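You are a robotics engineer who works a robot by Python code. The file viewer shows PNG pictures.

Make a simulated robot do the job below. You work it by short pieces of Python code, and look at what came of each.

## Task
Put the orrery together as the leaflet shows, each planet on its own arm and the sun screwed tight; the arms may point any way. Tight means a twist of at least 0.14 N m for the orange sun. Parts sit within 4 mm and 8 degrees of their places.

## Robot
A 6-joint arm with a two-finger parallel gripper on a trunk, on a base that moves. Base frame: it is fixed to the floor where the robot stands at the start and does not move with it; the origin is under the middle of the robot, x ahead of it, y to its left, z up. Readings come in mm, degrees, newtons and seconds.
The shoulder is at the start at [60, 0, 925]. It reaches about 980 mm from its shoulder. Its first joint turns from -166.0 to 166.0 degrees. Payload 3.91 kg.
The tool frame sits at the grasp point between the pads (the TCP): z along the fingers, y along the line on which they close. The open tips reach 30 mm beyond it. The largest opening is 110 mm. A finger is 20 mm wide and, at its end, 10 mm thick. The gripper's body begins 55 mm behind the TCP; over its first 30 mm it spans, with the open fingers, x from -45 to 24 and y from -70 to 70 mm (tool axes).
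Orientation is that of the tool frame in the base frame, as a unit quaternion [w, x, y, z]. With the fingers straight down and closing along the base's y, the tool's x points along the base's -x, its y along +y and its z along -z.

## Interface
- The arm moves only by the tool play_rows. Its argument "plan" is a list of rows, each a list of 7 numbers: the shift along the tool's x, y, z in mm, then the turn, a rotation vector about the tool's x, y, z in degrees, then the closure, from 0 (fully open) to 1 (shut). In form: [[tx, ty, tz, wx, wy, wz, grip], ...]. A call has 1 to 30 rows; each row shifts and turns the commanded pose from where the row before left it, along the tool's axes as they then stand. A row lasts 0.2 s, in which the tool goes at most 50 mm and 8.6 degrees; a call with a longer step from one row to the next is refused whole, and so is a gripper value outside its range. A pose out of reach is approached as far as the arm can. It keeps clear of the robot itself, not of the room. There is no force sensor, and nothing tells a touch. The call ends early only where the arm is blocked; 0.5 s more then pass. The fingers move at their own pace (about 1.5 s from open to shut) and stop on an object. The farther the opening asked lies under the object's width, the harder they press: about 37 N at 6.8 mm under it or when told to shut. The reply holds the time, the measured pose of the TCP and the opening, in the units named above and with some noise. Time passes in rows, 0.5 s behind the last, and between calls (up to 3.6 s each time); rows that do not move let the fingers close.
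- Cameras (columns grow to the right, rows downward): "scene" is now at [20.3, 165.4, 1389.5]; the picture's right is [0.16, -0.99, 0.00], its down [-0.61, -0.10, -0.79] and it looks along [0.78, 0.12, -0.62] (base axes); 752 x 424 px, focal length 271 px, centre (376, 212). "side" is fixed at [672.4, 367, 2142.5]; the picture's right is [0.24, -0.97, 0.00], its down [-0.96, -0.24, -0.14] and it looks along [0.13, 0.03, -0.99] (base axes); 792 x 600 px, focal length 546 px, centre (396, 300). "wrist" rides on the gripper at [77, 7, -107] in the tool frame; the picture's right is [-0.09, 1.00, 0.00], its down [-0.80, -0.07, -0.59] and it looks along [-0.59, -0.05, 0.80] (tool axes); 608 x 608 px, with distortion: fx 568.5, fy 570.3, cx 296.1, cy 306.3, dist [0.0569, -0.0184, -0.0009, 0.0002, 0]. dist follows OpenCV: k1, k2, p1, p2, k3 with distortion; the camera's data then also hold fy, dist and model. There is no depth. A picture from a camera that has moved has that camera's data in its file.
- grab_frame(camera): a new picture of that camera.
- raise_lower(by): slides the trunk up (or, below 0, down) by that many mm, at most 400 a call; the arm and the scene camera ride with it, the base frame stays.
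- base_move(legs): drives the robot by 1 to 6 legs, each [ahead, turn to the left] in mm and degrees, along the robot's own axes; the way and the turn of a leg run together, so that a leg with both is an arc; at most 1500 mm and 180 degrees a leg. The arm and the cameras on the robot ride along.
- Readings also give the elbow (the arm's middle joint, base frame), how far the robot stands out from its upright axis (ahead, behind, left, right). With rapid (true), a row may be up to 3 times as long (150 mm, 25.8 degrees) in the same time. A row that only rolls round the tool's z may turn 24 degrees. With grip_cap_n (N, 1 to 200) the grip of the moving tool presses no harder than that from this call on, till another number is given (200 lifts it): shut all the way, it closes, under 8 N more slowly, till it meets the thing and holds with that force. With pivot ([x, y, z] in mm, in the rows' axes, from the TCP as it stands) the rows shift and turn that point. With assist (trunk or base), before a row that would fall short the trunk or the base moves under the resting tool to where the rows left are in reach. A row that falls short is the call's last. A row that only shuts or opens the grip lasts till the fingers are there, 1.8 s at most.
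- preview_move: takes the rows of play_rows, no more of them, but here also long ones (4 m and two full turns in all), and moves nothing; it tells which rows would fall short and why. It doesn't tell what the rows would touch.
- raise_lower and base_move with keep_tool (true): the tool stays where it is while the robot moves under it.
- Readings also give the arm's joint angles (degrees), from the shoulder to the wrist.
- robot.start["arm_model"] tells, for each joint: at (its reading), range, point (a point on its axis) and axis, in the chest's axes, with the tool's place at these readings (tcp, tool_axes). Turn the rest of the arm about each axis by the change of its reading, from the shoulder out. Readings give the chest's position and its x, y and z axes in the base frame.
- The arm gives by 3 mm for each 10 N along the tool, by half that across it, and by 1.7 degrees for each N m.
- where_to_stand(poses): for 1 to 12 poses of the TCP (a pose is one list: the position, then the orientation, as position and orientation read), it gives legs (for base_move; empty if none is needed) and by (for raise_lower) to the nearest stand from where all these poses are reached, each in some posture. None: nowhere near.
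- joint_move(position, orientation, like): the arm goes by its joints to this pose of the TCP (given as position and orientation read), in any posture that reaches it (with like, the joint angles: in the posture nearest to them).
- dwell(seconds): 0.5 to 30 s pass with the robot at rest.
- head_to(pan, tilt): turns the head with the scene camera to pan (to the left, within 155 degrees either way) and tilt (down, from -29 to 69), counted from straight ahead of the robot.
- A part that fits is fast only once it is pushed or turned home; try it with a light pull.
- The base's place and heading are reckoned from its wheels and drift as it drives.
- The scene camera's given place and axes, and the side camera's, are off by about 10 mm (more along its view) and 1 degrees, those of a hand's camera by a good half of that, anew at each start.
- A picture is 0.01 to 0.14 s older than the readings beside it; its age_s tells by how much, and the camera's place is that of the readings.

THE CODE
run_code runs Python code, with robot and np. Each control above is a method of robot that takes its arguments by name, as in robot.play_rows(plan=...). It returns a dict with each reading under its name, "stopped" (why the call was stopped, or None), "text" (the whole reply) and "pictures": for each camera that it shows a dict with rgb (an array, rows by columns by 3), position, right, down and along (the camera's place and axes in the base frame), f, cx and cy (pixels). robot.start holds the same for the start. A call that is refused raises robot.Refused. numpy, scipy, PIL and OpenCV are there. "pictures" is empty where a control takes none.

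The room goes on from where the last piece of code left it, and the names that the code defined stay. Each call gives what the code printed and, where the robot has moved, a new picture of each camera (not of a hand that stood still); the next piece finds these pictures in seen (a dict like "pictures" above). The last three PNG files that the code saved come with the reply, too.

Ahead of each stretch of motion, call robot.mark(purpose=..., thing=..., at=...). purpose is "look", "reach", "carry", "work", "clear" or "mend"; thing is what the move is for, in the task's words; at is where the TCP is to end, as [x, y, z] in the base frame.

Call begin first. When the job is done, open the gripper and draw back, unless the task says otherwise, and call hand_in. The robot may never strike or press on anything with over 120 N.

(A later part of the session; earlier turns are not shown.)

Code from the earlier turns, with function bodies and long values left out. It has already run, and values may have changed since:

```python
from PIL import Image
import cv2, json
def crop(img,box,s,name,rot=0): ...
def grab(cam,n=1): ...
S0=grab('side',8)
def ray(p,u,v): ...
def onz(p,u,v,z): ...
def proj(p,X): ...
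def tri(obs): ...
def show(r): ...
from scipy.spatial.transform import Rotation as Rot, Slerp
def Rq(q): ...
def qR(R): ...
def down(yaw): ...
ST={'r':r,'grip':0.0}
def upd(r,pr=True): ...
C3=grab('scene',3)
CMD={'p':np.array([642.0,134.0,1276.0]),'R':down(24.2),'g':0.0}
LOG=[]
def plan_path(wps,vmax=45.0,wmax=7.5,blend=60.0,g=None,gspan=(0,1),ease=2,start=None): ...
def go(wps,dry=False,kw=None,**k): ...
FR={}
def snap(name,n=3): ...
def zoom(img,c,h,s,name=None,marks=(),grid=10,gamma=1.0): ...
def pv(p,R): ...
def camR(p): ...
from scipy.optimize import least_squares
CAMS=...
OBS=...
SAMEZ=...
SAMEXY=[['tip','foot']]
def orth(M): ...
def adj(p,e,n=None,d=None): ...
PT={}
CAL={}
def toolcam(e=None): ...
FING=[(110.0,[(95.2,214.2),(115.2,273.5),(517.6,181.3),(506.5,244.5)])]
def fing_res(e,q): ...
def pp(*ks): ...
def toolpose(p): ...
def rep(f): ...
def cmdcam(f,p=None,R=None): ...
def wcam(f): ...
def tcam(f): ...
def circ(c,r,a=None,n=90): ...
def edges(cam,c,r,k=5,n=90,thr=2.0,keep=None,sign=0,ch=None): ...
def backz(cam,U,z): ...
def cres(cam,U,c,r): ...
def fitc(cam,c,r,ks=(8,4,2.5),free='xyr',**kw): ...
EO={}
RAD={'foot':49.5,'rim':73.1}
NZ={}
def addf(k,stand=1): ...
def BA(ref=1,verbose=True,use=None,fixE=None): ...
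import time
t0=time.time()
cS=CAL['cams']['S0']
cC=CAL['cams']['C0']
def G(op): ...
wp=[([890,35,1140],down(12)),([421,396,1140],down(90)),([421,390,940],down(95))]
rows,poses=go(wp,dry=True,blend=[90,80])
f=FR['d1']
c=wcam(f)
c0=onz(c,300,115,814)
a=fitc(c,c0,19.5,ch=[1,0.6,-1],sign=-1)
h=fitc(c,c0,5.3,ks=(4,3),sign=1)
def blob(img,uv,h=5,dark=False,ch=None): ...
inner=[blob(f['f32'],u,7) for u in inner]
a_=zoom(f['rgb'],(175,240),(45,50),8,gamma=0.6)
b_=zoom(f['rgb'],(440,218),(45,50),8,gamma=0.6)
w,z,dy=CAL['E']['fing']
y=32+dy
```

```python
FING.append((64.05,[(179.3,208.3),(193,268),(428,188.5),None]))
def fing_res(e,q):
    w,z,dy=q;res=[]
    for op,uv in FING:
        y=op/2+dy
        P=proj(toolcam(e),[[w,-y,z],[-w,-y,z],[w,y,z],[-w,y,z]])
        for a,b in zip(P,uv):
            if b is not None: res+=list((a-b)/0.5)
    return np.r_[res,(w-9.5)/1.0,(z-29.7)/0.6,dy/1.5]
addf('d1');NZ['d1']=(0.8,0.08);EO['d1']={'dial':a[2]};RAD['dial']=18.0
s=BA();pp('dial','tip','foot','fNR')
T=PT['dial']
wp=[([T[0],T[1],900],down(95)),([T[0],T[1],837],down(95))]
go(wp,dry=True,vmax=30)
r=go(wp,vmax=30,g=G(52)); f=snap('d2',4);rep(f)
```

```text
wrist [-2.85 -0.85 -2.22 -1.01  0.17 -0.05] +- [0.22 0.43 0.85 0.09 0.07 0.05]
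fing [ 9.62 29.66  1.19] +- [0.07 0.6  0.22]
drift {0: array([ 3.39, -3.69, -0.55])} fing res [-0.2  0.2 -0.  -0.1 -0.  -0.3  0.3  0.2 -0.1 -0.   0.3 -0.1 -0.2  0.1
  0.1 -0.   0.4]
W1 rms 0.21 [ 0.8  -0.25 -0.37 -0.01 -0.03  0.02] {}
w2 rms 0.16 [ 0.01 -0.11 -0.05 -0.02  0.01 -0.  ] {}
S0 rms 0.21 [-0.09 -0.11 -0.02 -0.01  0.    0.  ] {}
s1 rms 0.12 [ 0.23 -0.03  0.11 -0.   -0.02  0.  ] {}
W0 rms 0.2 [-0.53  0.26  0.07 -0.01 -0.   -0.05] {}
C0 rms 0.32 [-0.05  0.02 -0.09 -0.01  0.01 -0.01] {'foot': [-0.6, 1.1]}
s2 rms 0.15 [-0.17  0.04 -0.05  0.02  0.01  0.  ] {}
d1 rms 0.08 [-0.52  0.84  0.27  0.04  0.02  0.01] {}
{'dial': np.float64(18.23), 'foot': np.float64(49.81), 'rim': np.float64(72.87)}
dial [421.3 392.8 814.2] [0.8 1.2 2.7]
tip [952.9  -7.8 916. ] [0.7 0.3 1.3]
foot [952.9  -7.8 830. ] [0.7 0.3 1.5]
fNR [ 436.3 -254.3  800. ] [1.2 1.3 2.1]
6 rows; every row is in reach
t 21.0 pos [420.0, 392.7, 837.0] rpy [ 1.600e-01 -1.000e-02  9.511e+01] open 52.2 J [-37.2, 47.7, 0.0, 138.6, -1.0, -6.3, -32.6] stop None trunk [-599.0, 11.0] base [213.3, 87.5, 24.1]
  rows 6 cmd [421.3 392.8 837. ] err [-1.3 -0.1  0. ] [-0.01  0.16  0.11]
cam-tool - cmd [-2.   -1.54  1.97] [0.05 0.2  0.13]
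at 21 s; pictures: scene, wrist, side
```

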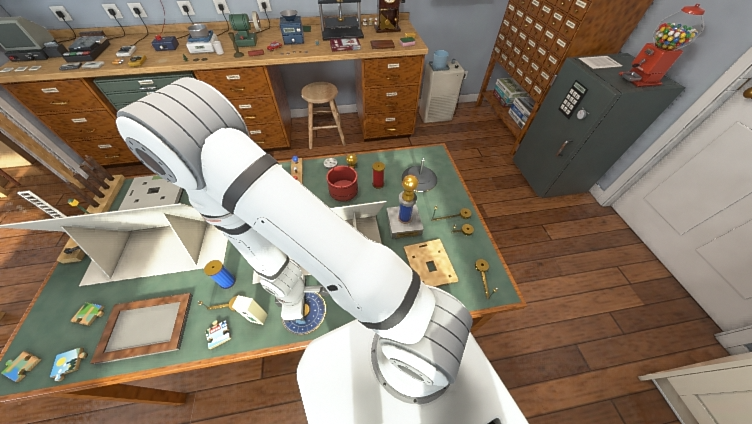

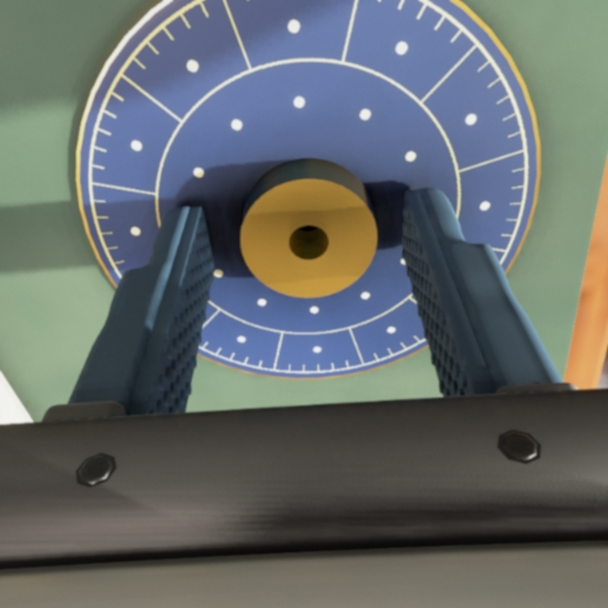

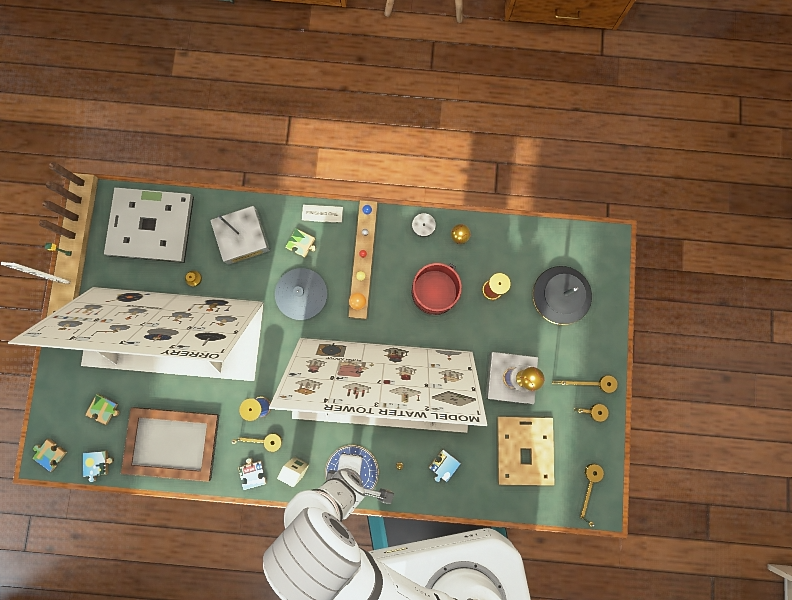

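```python
f=FR['d2'];c=wcam(f)
a2=fitc(c,PT['dial'],18.2,ch=[1,0.6,-1],sign=-1);print('hub',a2[0].round(2),a2[1],a2[3])
h2=fitc(c,a2[0],5.0,ks=(4,3),sign=1);print('hole',h2[0].round(2),h2[1],h2[3])
addf('d2');NZ['d2']=(0.8,0.08);EO['d2']={'dial':a2[2]}
X,_=backz(CAL['cams']['d1'],inner,802)
U=proj(c,X);grp=[]
for i,(u0,u1) in enumerate(zip(inner,U)):
    if i in(4,8,9): continue
    b=blob(f['f32'],u1,8);OBS['d1'][f'dot{i}']=u0;OBS['d2'][f'dot{i}']=b;grp.append(f'dot{i}');print(i,np.round(b-u1,1),end=';')
SAMEZ.append(grp)
s=BA();pp('dial','dot0','dot6','tip','foot','fNR')
def intool(X,k):
    # point in the tool frame of picture k
    c=CAL['cams'][k];t=toolcam();return t['position']+camR(t)@(camR(c).T@(np.array(X)-c['position']))
print('hub in tool',intool(PT['dial'],'d2').round(2),'disc',intool(np.mean([PT[k] for k in grp],0),'d2').round(2))
```

```text
hub [420.44 392.52 814.18] 18.342811001158747 (90, 90, 0.16)
hole [420.4  392.56 814.18] 5.232127515678528 (90, 90, 0.1)
0 [ 3.2 -3.4];1 [ 3.9 -3.2];2 [ 4.3 -2.7];3 [6.4 1.5];5 [ 3.2 -0.9];6 [ 2.5 -0.8];7 [ 2.2 -0.9];10 [ 1.8 -2.5];11 [ 2.4 -3. ];wrist [-2.86 -0.86 -1.99 -1.01  0.18 -0.05] +- [0.22 0.43 0.85 0.08 0.07 0.05]
fing [ 9.6  29.66  1.12] +- [0.07 0.6  0.22]
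drift {0: array([ 3.34, -3.72, -0.55])} fing res [-0.2  0.2 -0.1 -0.1  0.  -0.3  0.3  0.2  0.  -0.1  0.4 -0.2 -0.3  0.1
  0.1 -0.   0.4]
W1 rms 0.2 [ 0.78 -0.26 -0.33 -0.01 -0.03  0.02] {}
w2 rms 0.16 [-0.   -0.12 -0.05 -0.03  0.01 -0.  ] {}
S0 rms 0.21 [-0.08 -0.1  -0.02 -0.    0.    0.  ] {}
s1 rms 0.12 [ 0.23 -0.03  0.1  -0.   -0.02  0.  ] {}
W0 rms 0.2 [-0.56  0.25  0.12 -0.01 -0.   -0.04] {}
C0 rms 0.32 [-0.06  0.02 -0.09 -0.01  0.01 -0.  ] {'foot': [-0.6, 1.1]}
s2 rms 0.15 [-0.19  0.05 -0.04  0.02  0.01  0.  ] {}
d1 rms 0.47 [-0.7   0.46  1.22  0.02  0.05 -0.01] {'dot3': [1.2, 1.6]}
d2 rms 0.23 [ 0.45  0.45 -0.59  0.03 -0.04  0.01] {}
{'dial': np.float64(18.27), 'foot': np.float64(49.79), 'rim': np.float64(72.84)}
dial [421.  392.8 814.1] [0.6 1.  1.9]
dot0 [423.6 360.3 801.4] [0.6 0.8 2.1]
dot6 [418.4 425.2 801.4] [0.6 1.3 2.1]
tip [953.   -7.8 915.9] [0.7 0.3 1.3]
foot [952.9  -7.8 830. ] [0.7 0.3 1.5]
fNR [ 436.3 -254.3  799.9] [1.1 1.2 2.1]
hub in tool [ 0.51  0.86 22.38] disc [ 4.1   4.52 34.98]
at 21 s; pictures: none, as the robot has not moved
```

```python
OBS['d1'].pop('dot3');OBS['d2'].pop('dot3');grp.remove('dot3')
def rel(d,g=None,w=(0,0,0),n=1,extra=(),kw=None):
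    """n rows along the tool axes, then grip-only rows"""
    g=CMD['g'] if g is None else g
    rows=[[float(x)/n for x in d]+[float(x)/n for x in w]+[g]]*n+[[0,0,0,0,0,0,float(e)] for e in extra]
    return play(rows,kw)
def play(rows,kw=None):
    r=robot.play_rows(plan=[[float(x) for x in row] for row in rows],**(kw or {}))
    for row in rows:
        CMD['p']=CMD['p']+CMD['R'].apply(row[:3]);CMD['R']=CMD['R']*Rot.from_rotvec(np.radians(row[3:6]));CMD['g']=float(row[6])
    upd(r);print('  cmd',CMD['p'].round(1),'err',(ST['p']-CMD['p']).round(1),np.degrees((ST['R']*CMD['R'].inv()).as_rotvec()).round(2))
    LOG.append((CMD['p'].copy(),CMD['R'],r['position'],r['orientation'],r['joint angles'],r['chest position']))
    if r['stopped']: print(r['text'])
    return r
r=rel([0.5,0.8,3.0],extra=[1.0]); f=snap('d3',4);rep(f)
t=tcam(f)
def fit_tool(t,c,r,**kw):
    # circle in the tool frame (plane z = const)
    return fitc(t,c,r,**kw)
a3=fitc(t,[0,0,19.4],RAD['dial'],free='xyz',ch=[1,0.6,-1],sign=-1,keep=lambda u:abs(u[0]-305)<62);print(a3[0].round(2),a3[3])
zoom(f['rgb'],(305,250),(110,100),4,'a.png',marks=[a3[2]]);
```

```text
t 22.1 pos [419.6, 391.5, 834.4] rpy [2.500e-01 7.000e-02 9.511e+01] open 35.1 J [-37.1, 48.3, 0.0, 138.5, -0.9, -6.7, -32.8] stop None trunk [-599.0, 11.0] base [213.3, 87.5, 24.1]
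  cmd [420.5 392.3 834. ] err [-0.9 -0.8  0.4] [-0.09  0.24  0.11]
cam-tool - cmd [-0.31 -2.73  0.01] [-0.14  0.16 -0.  ]
[-0.72 -0.02 19.26] (63, 63, 0.15)
at 22 s; pictures: scene, wrist, side, a.png
```

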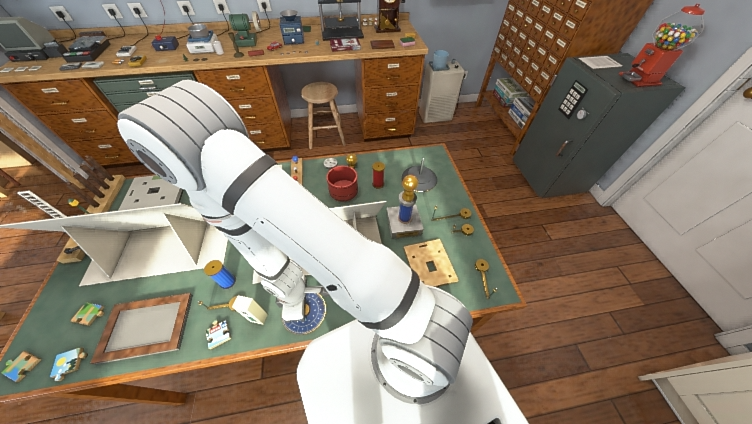

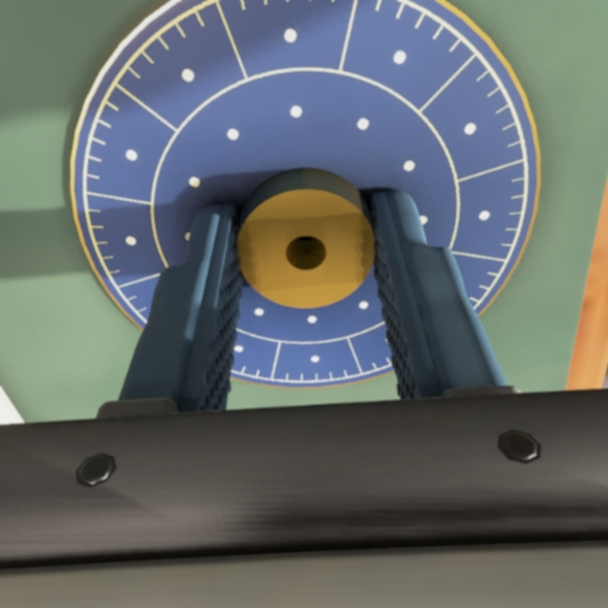

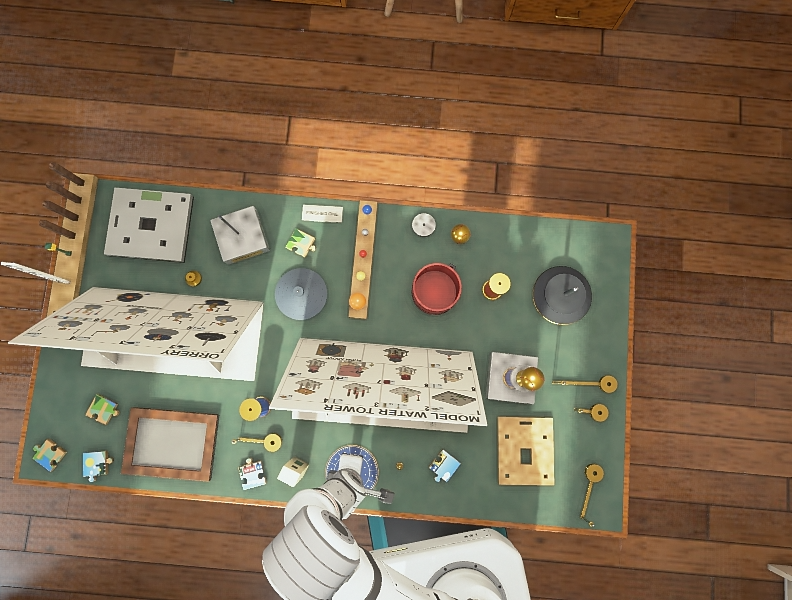

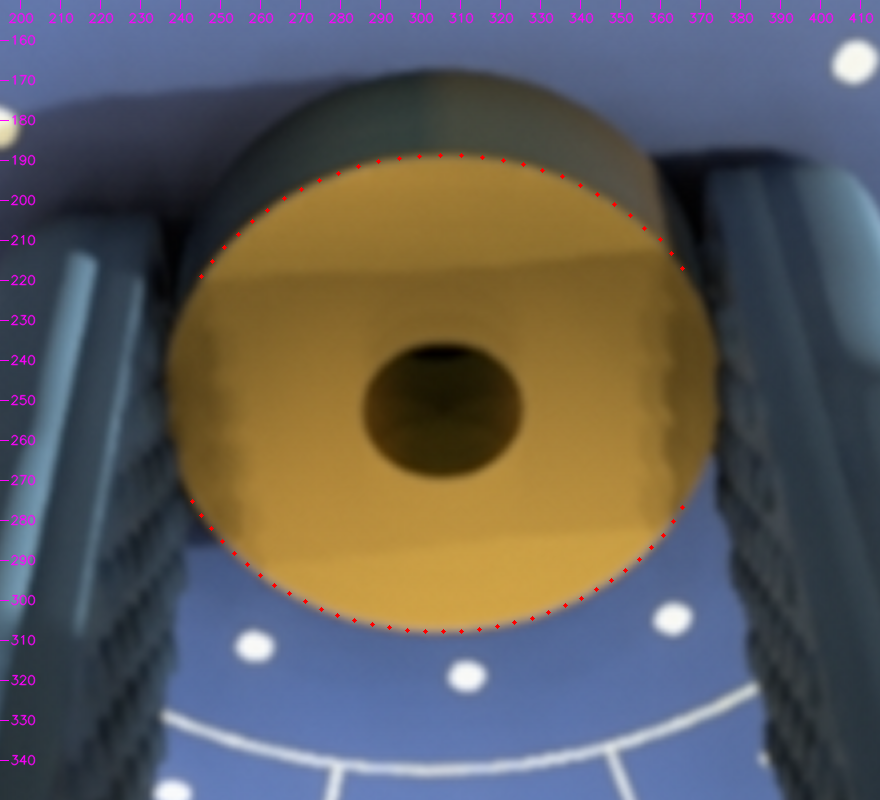

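```python
hin=np.array([-0.72,0,0]);YW=5
tgt=PT['tip']-down(YW).apply(hin);tgt[2]=963
p0=CMD['p'].copy()
wp=[([p0[0],p0[1],1155],down(88)),([925,10,1155],down(10)),([tgt[0],tgt[1],1020],down(YW)),(tgt,down(YW))]
rows,poses=go(wp,dry=True,blend=[80,100,30],vmax=42)
print(np.array([p for p,R in poses]).round(0).tolist())
robot.mark(purpose='carry',thing='blue dial',at=[float(tgt[0]),float(tgt[1]),866])
r=go(wp,blend=[80,100,30],vmax=42); f=snap('d4',4);rep(f)
t=tcam(f)
a4=fitc(t,[-.7,0,19.3],RAD['dial'],free='xyz',ch=[1,0.6,-1],sign=-1,keep=lambda u:abs(u[0]-305)<62);print(a4[0].round(2),a4[3])
```

```text
29 rows; every row is in reach
[[421.0, 392.0, 848.0], [421.0, 392.0, 875.0], [421.0, 392.0, 916.0], [421.0, 392.0, 958.0], [421.0, 392.0, 999.0], [421.0, 392.0, 1040.0], [421.0, 392.0, 1081.0], [428.0, 386.0, 1121.0], [450.0, 370.0, 1147.0], [481.0, 346.0, 1155.0], [514.0, 321.0, 1155.0], [547.0, 297.0, 1155.0], [580.0, 272.0, 1155.0], [613.0, 247.0, 1155.0], [645.0, 222.0, 1155.0], [678.0, 197.0, 1155.0], [711.0, 172.0, 1155.0], [744.0, 147.0, 1155.0], [777.0, 122.0, 1155.0], [810.0, 97.0, 1155.0], [843.0, 72.0, 1155.0], [876.0, 47.0, 1155.0], [900.0, 29.0, 1148.0], [926.0, 10.0, 1123.0], [939.0, 1.0, 1085.0], [947.0, -5.0, 1045.0], [952.0, -8.0, 1004.0], [952.0, -8.0, 977.0], [952.0, -8.0, 963.0]]
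t 28.4 pos [950.8, -7.9, 962.0] rpy [0.12 0.22 5.04] open 0.0 J [34.4, 60.1, 0.0, 63.5, 0.0, 56.6, -15.1] stop None trunk [-599.0, 11.0] base [213.3, 87.5, 24.1]
  rows 29 cmd [952.2  -7.9 963. ] err [-1.4 -0.  -1. ] [0.1  0.23 0.04]
cam-tool - cmd [-1.29 -1.18 -0.08] [ 0.24  0.13 -0.09]
Traceback (most recent call last):
  File "code15", line 44, in fitc
    s=least_squares(lambda x:cres(cam,U,*un(x)),x0,loss='cauchy',f_scale=0.6)
  File "code15", line 44, in <lambda>
    s=least_squares(lambda x:cres(cam,U,*un(x)),x0,loss='cauchy',f_scale=0.6)
                             ~~~~^^^^^^^^^^^^^^
  File "code15", line 37, in cres
    X,sc=backz(cam,U,c[2]);return (np.linalg.norm(X[:,:2]-np.array(c)[:2],axis=1)-r)/sc
         ~~~~~^^^^^^^^^^^^
  File "code15", line 33, in backz
    xy=cv2.undistortPoints(np.array(U,float).reshape(-1,1,2),K,np.array(cam.get('dist',np.zeros(5))))[:,0]
       ~~~~~~~~~~~~~~~~~~~^^^^^^^^^^^^^^^^^^^^^^^^^^^^^^^^^^^^^^^^^^^^^^^^^^^^^^^^^^^^^^^^^^^^^^^^^^^
cv2.error: OpenCV(4.12.0) /io/opencv/modules/calib3d/src/undistort.dispatch.cpp:347: error: (-215:Assertion failed) CV_IS_MAT(_src) && CV_IS_MAT(_dst) && (_src->rows == 1 || _src->cols == 1) && (_dst->rows == 1 || _dst->cols == 1) && _src->cols + _src->rows - 1 == _dst->rows + _dst->cols - 1 && (CV_MAT_TYPE(_src->type) == CV_32FC2 || CV_MAT_TYPE(_src->type) == CV_64FC2) && (CV_MAT_TYPE(_dst->type) == CV_32FC2 || CV_MAT_TYPE(_dst->type) == CV_64FC2) in function 'cvUndistortPointsInternal'
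at 28 s; pictures: scene, wrist, side
```

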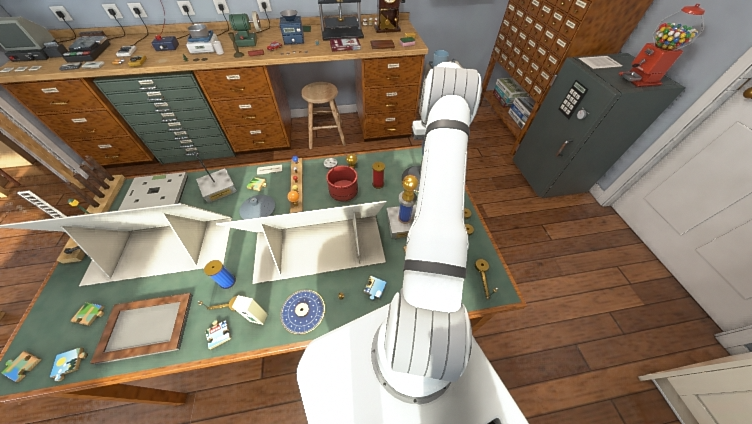

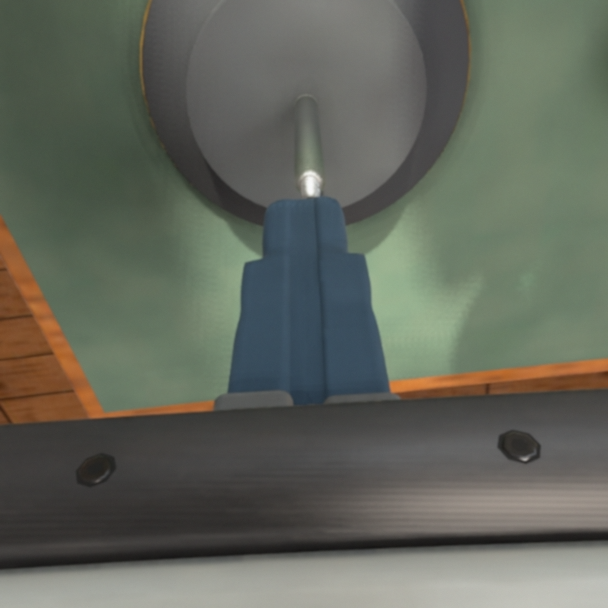

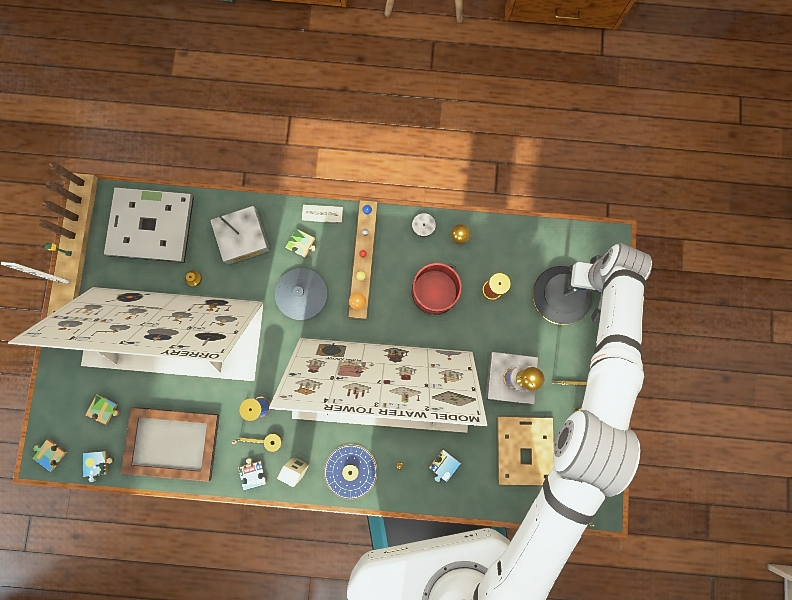

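```python
S4=grab('side',8);C4=grab('scene',6)
a=zoom(S0['rgb'],(351,472),(40,40),9);b=zoom(S4['rgb'],(351,472),(40,40),9)
Image.fromarray(np.hstack([a,b])).save('a.png')
a=zoom(C3['rgb'],(303,311),(36,36),10);b=zoom(C4['rgb'],(303,311),(36,36),10)
Image.fromarray(np.hstack([a,b])).save('b.png')
zoom(FR['d4']['rgb'],(308,290),(110,130),4,'c.png',gamma=0.7)
for S in (S0,S4):
    u=blob(S['f32'],(351,473),4,dark=True);print(u,onz(CAL['cams']['S0'],*u,814).round(1))
print(FR['d3']['open'])
```

```text
(351.0446498853938, 473.29318153282776) [420.2 393.6 814. ]
(349.76895184322865, 472.4066389229999) [421.4 397.  814. ]
35.1
at 28 s; pictures: a.png, b.png, c.png
```

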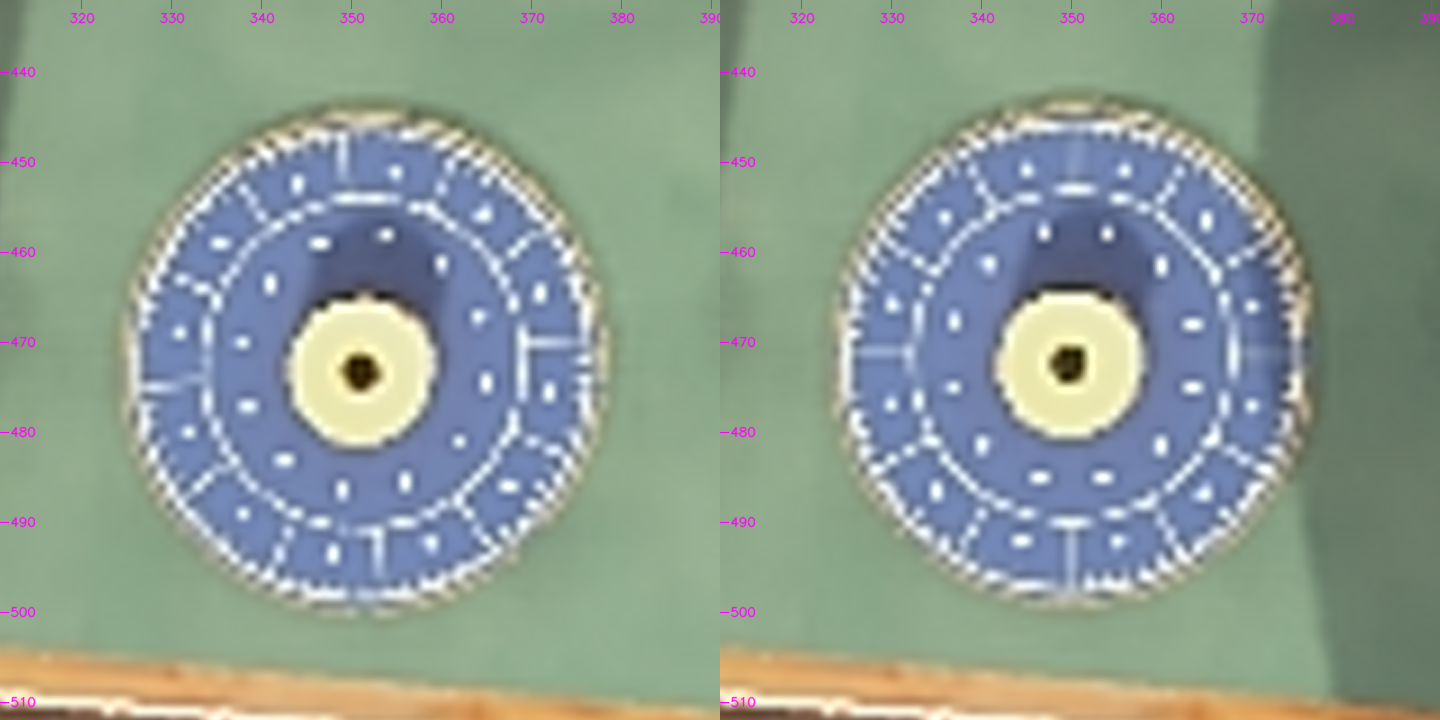

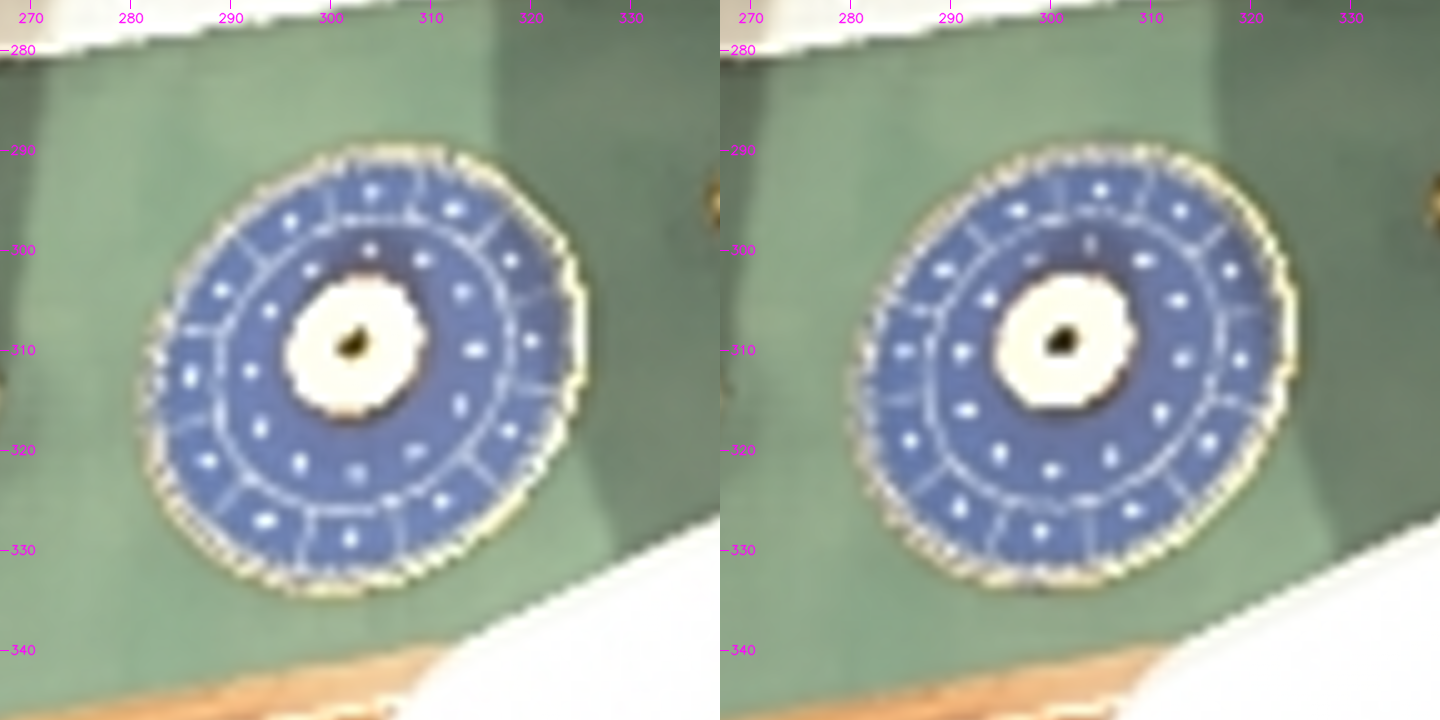

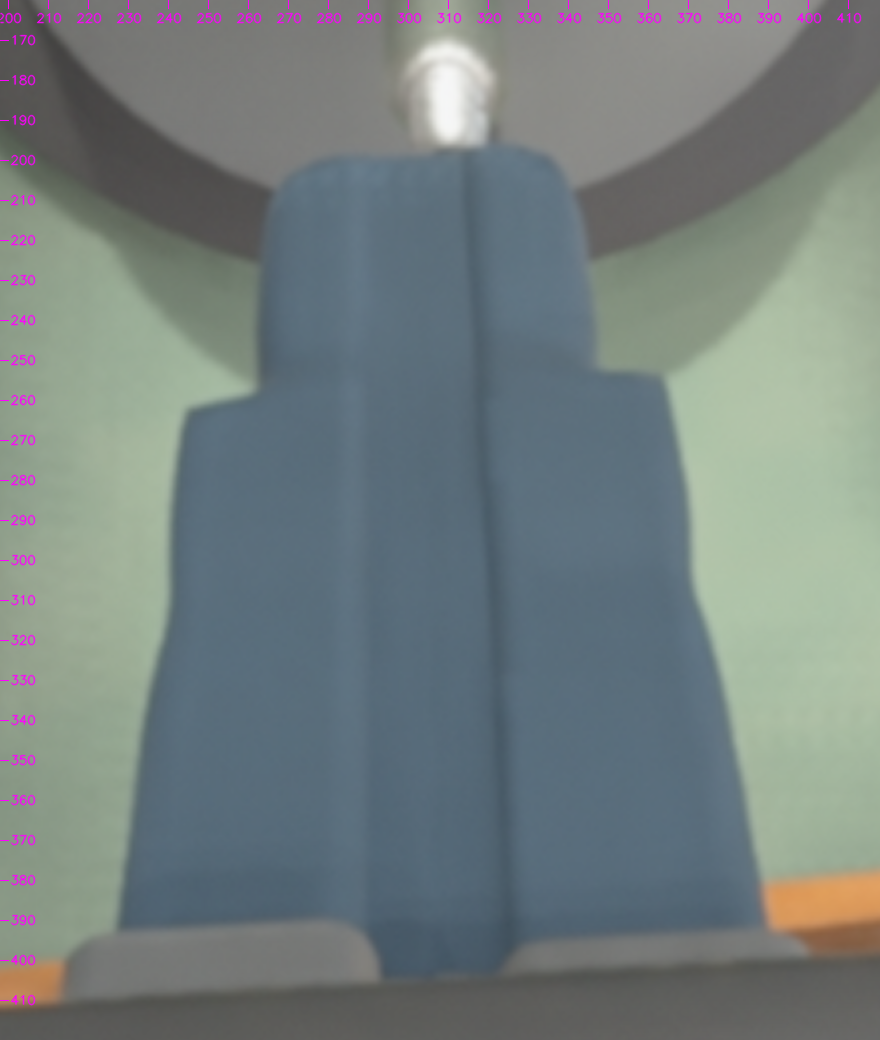

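```python
f=FR['d4'];c=wcam(f)
kp=lambda u:abs(u[0]-305)>50 or u[1]<150
a=fitc(c,PT['foot'],RAD['foot'],free='xyz',keep=kp);print(a[0].round(2),a[3],PT['foot'].round(2))
c2=wcam(FR['s2']);b=fitc(c2,PT['foot'],RAD['foot'],free='xyz',keep=kp);print(b[0].round(2),b[3])
cS=CAL['cams']['S0']
for uv in [(352,572),(360,555),(375,548),(490,530),(520,545)]: 
    X=onz(cS,*uv,960);print(uv,X.round(0),'dist to dial',np.linalg.norm(X[:2]-[421,393]).round(0))
# anything else moved?
d=np.abs(cv2.GaussianBlur(S4['f32'],(0,0),1)-cv2.GaussianBlur(S0['f32'],(0,0),1)).mean(2)
Image.fromarray(np.clip(d*4,0,255).astype(np.uint8)).resize((1188,900)).save('a.png')
for p in LOG: print(p[0].round(1),(np.array(p[2])-p[0]).round(1),p[4],p[5])
```

```text
[952.4   -6.15 830.43] (52, 54, 0.22) [952.94  -7.8  829.96]
[953.24  -7.92 829.95] (52, 53, 0.21)
(352, 572) [259. 340. 960.] dist to dial 170.0
(360, 555) [295. 332. 960.] dist to dial 140.0
(375, 548) [315. 305. 960.] dist to dial 137.0
(490, 530) [404.  83. 960.] dist to dial 310.0
(520, 545) [390.  17. 960.] dist to dial 377.0
[ 880.    0. 1075.] [-1.1  1.7  1.2] [34.7, 41.0, 0.0, 82.1, -0.1, 57.0, -15.5] [213.1, 89.5, 1174.3]
[954.4  -8.6 965. ] [-1.2  1.3 -0.6] [34.2, 59.9, 0.0, 63.3, -0.1, 56.8, -15.1] [213.2, 89.5, 1174.3]
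[421. 390. 940.] [-1.   0.3  2.4] [-37.1, 28.4, 0.0, 143.2, 0.8, 8.5, -34.4] [213.3, 89.7, 1174.3]
[421.3 392.8 837. ] [-1.3 -0.1  0. ] [-37.2, 47.7, 0.0, 138.6, -1.0, -6.3, -32.6] [213.2, 89.6, 1174.3]
[420.5 392.3 834. ] [-0.9 -0.8  0.4] [-37.1, 48.3, 0.0, 138.5, -0.9, -6.7, -32.8] [213.1, 89.5, 1174.4]
[952.2  -7.9 963. ] [-1.4 -0.  -1. ] [34.4, 60.1, 0.0, 63.5, 0.0, 56.6, -15.1] [213.2, 89.5, 1174.4]
at 28 s; pictures: a.png
```

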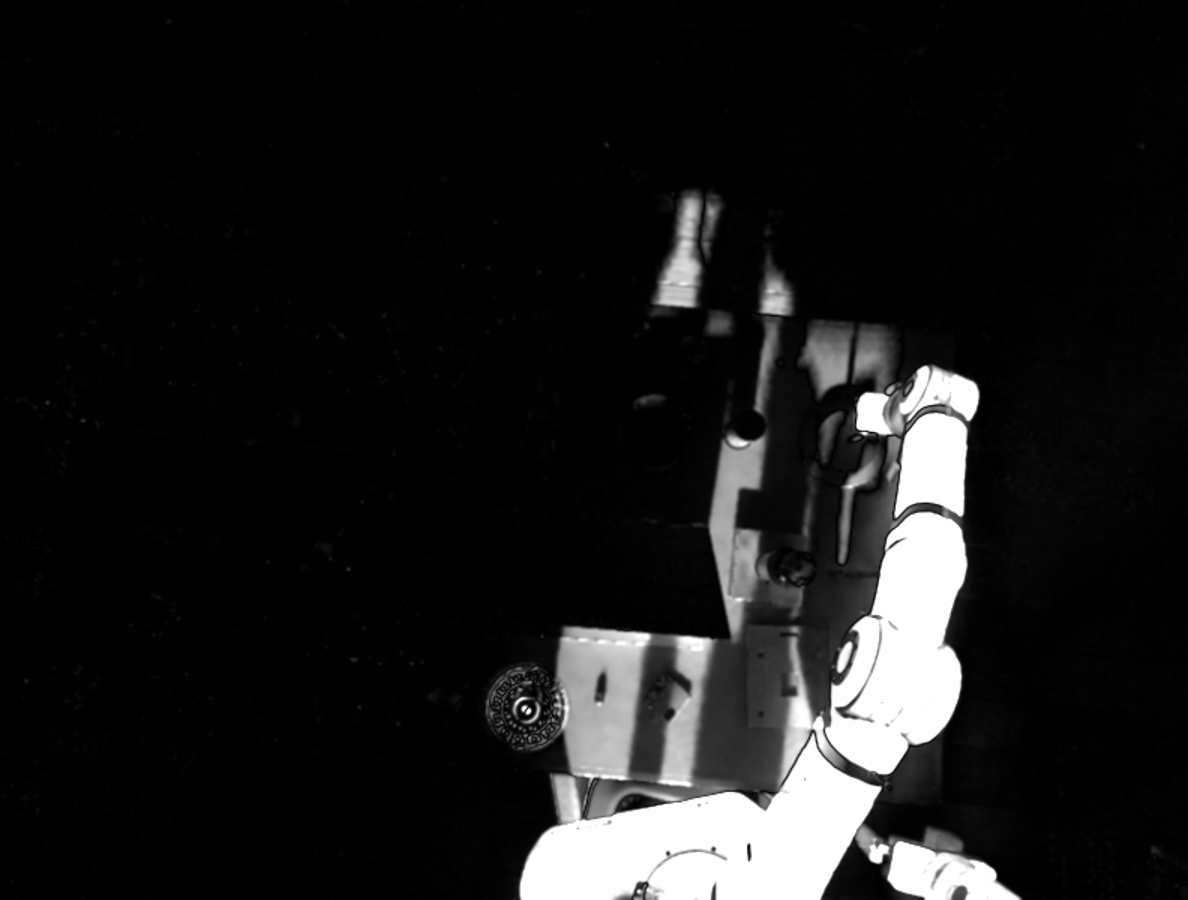

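```python
T=np.array([422.0,396.2,814.1])
wp=[([890,35,1140],down(12)),([T[0],T[1],1140],down(90)),([T[0],T[1],862],down(95))]
robot.mark(purpose='mend',thing='blue dial',at=[422,396,832])
r=go(wp,blend=[90,80],g=G(52),gspan=(0.12,1)); f=snap('d5',4);rep(f)
c=wcam(f)
a=fitc(c,T,RAD['dial'],free='xyz',ch=[1,0.6,-1],sign=-1);print(a[0].round(2),a[3])
```

```text
t 34.0 pos [418.4, 393.0, 862.6] rpy [ 0.15 -0.17 95.11] open 52.5 J [-37.3, 43.1, 0.0, 140.4, -3.5, -3.6, -30.0] stop None trunk [-599.0, 11.0] base [213.3, 87.4, 24.1]
  rows 26 cmd [422.  396.2 862. ] err [-3.6 -3.2  0.6] [0.15 0.17 0.11]
cam-tool - cmd [-4.72 -5.42  1.36] [0.26 0.17 0.  ]
[424.35 399.21 813.82] (89, 90, 0.14)
at 34 s; pictures: scene, wrist, side
```

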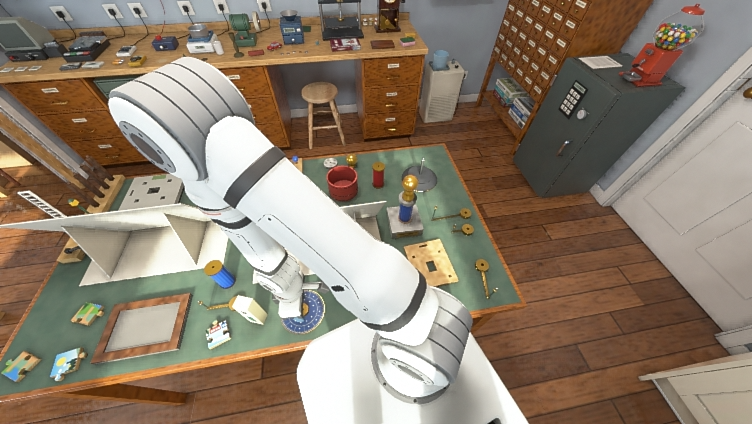

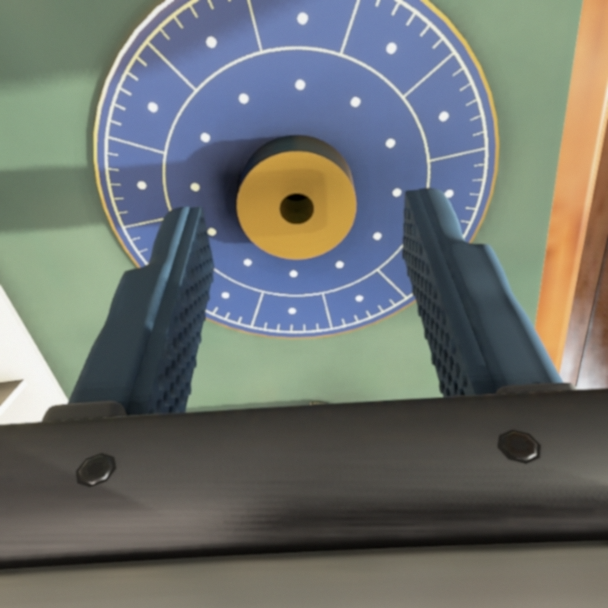

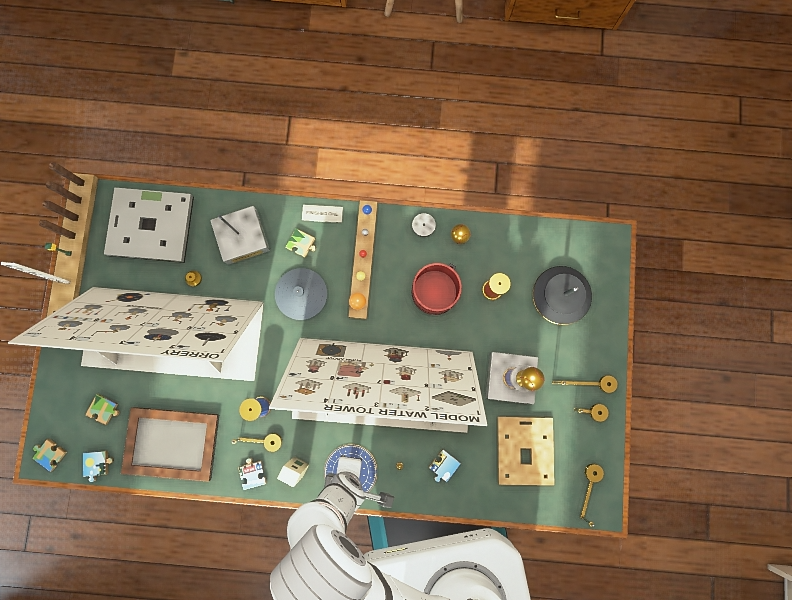

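```python
def hub_tool(f,c0=(0,0,17),r=None,half=62,pr=True):
    t=tcam(f);a=fitc(t,c0,r or RAD['dial'],ks=(14,6,3),free='xyz',ch=[1,0.6,-1],sign=-1,keep=lambda u:abs(u[0]-305)<half)
    if pr: print('hub in tool',a[0].round(2),a[3],'open',f['open'])
    return a
T=a[0]
r=go([([T[0],T[1],848],down(95)),([T[0],T[1],831.3],down(95))],vmax=14,ease=1,blend=6)
f=snap('d6',3);h=hub_tool(f)
r=rel([0,0,0],g=1.0,extra=[1.0]);f=snap('d7',3);h=hub_tool(f)
r=play([[0,0,-4,0,0,0,1],[0,0,-8,0,0,0,1],[0,0,-8,0,0,0,1]]);f=snap('d8',3);h=hub_tool(f)
```

```text
t 35.1 pos [423.2, 398.1, 833.1] rpy [ 0.15 -0.17 94.94] open 52.5 J [-37.1, 48.6, 0.0, 137.6, -1.3, -6.3, -32.3] stop None trunk [-599.0, 11.0] base [213.3, 87.5, 24.1]
  rows 4 cmd [424.4 399.2 831.3] err [-1.2 -1.1  1.8] [ 0.15  0.17 -0.06]
hub in tool [ 1.58  2.48 18.14] (69, 69, 0.11) open 52.5
t 36.0 pos [422.9, 398.2, 833.1] rpy [-8.000e-02 -8.000e-02  9.494e+01] open 35.4 J [-37.2, 48.6, 0.0, 137.6, -0.6, -6.2, -32.8] stop None trunk [-599.0, 11.0] base [213.3, 87.5, 24.1]
  cmd [424.4 399.2 831.3] err [-1.5 -1.   1.8] [ 0.08 -0.08 -0.06]
hub in tool [ 1.7  -0.04 18.11] (61, 62, 0.11) open 35.4
t 37.1 pos [420.9, 397.9, 851.5] rpy [-8.000e-02 -8.000e-02  9.511e+01] open 35.3 J [-37.4, 45.2, 0.0, 138.8, -0.5, -4.2, -32.8] stop None trunk [-599.0, 11.0] base [213.3, 87.5, 24.1]
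  cmd [424.4 399.2 851.3] err [-3.5 -1.3  0.2] [ 0.08 -0.08  0.11]
hub in tool [ 1.71 -0.04 18.09] (61, 62, 0.11) open 35.3
at 37 s; pictures: scene, wrist, side
```

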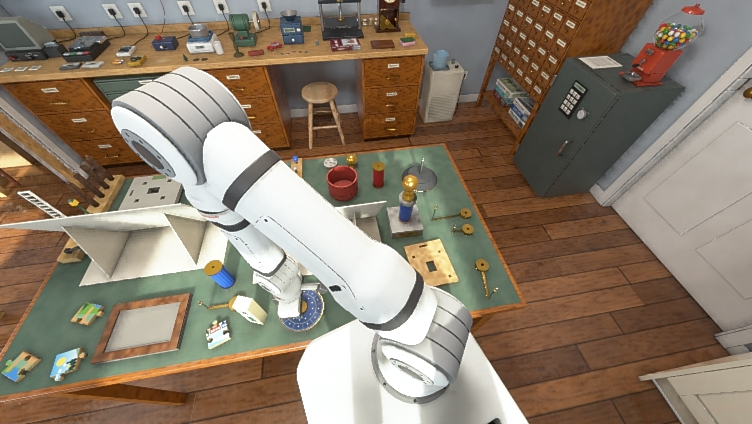

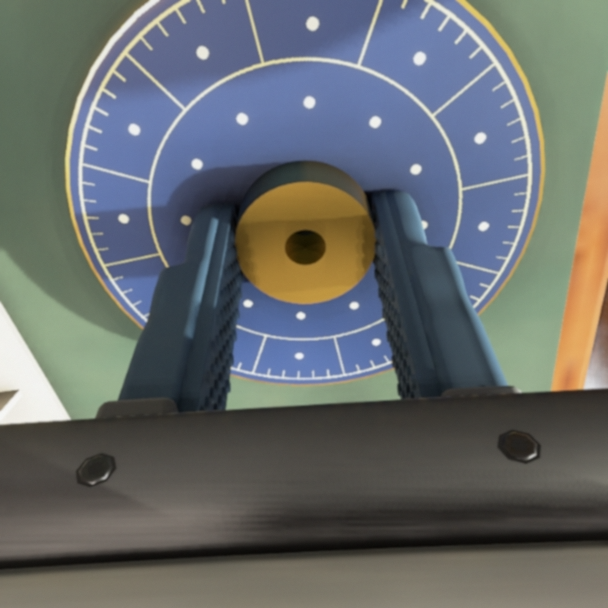

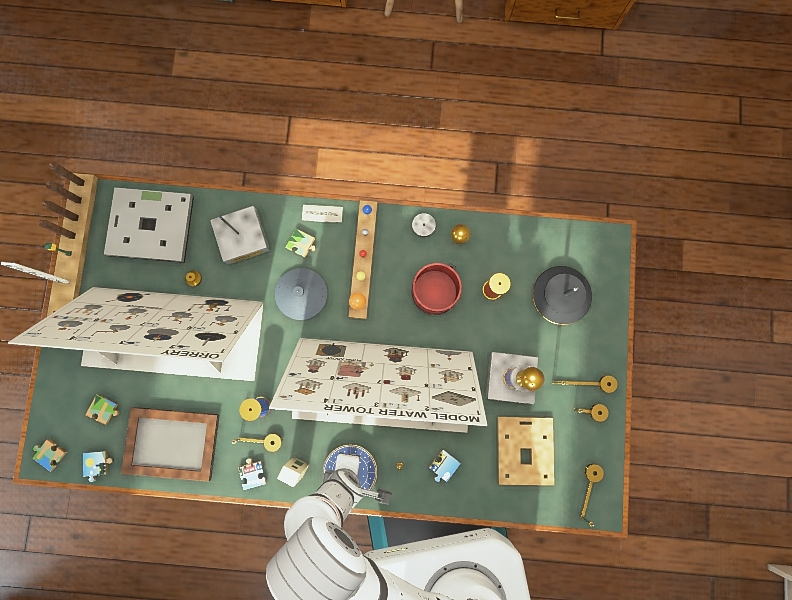

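```python
robot.mark(purpose='carry',thing='blue dial',at=[954,-8,865])
wp=[([430,401,920],down(95)),([446,403,1000],down(93)),([450,400,1130],down(88))]
r=go(wp,vmax=26,blend=30);f=snap('d9',3);rep(f)
if r['opening']>30:
    h=hub_tool(f)
```

```text
t 40.0 pos [446.7, 398.7, 1128.4] rpy [-8.000e-02 -8.000e-02  8.789e+01] open 35.3 J [-33.7, 1.9, 0.0, 133.7, 0.0, 44.4, -29.9] stop None trunk [-599.0, 11.0] base [213.3, 87.5, 24.1]
  rows 13 cmd [ 450.  400. 1130.] err [-3.3 -1.3 -1.6] [ 0.08 -0.08 -0.11]
cam-tool - cmd [-2.38 -1.43 -0.77] [-0.07 -0.1  -0.15]
hub in tool [ 1.73 -0.04 18.06] (61, 62, 0.1) open 35.3
at 40 s; pictures: scene, wrist, side
```

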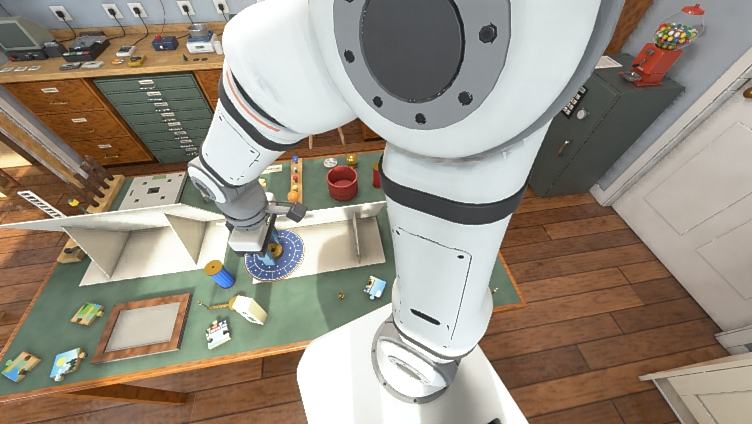

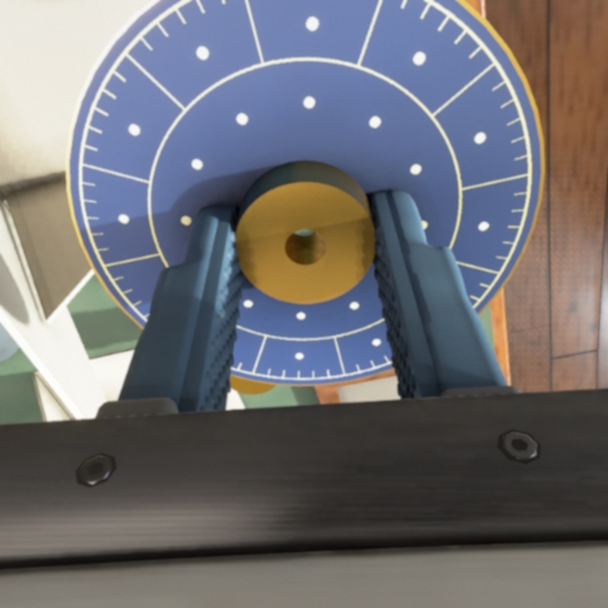

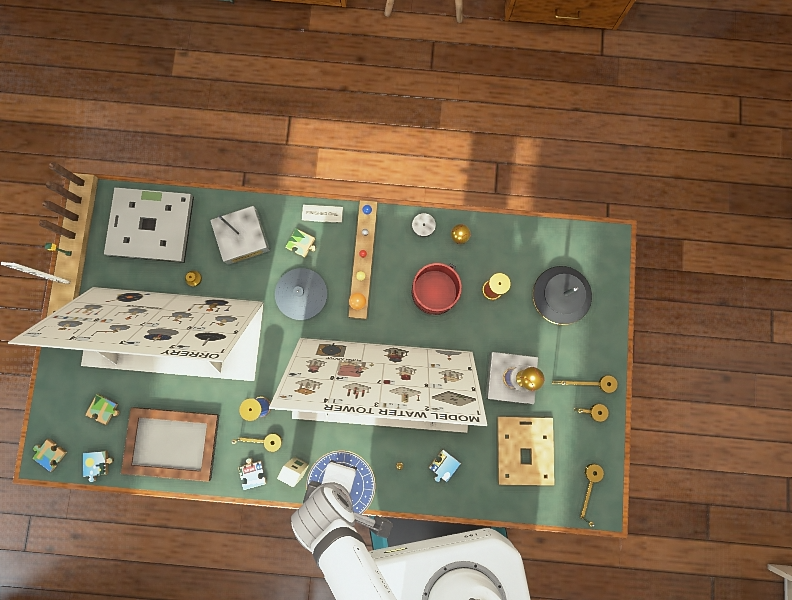

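```python
hin=np.array([1.73,-0.04,0]);YW=5
tgt=PT['tip']-down(YW).apply(hin);tgt[2]=963
wp=[([500,360,1148],down(78)),([925,10,1148],down(10)),([tgt[0],tgt[1],1020],down(YW)),(tgt,down(YW))]
r=go(wp,blend=[40,100,30],vmax=36,wmax=6.5); f=snap('d10',4);rep(f)
if r['opening']>30: h=hub_tool(f)
```

```text
t 45.5 pos [954.7, -8.1, 961.4] rpy [ 0.11 -0.12  5.39] open 35.3 J [34.3, 60.3, 0.0, 63.1, 0.1, 56.5, -15.5] stop None trunk [-599.0, 11.0] base [213.3, 87.4, 24.1]
  rows 25 cmd [954.7  -7.6 963. ] err [ 0.  -0.5 -1.6] [ 0.12 -0.11  0.39]
cam-tool - cmd [-1.16 -2.11 -1.04] [ 0.04 -0.12  0.28]
hub in tool [1.970e+00 1.000e-02 1.759e+01] (62, 62, 0.1) open 35.3
at 45 s; pictures: scene, wrist, side
```

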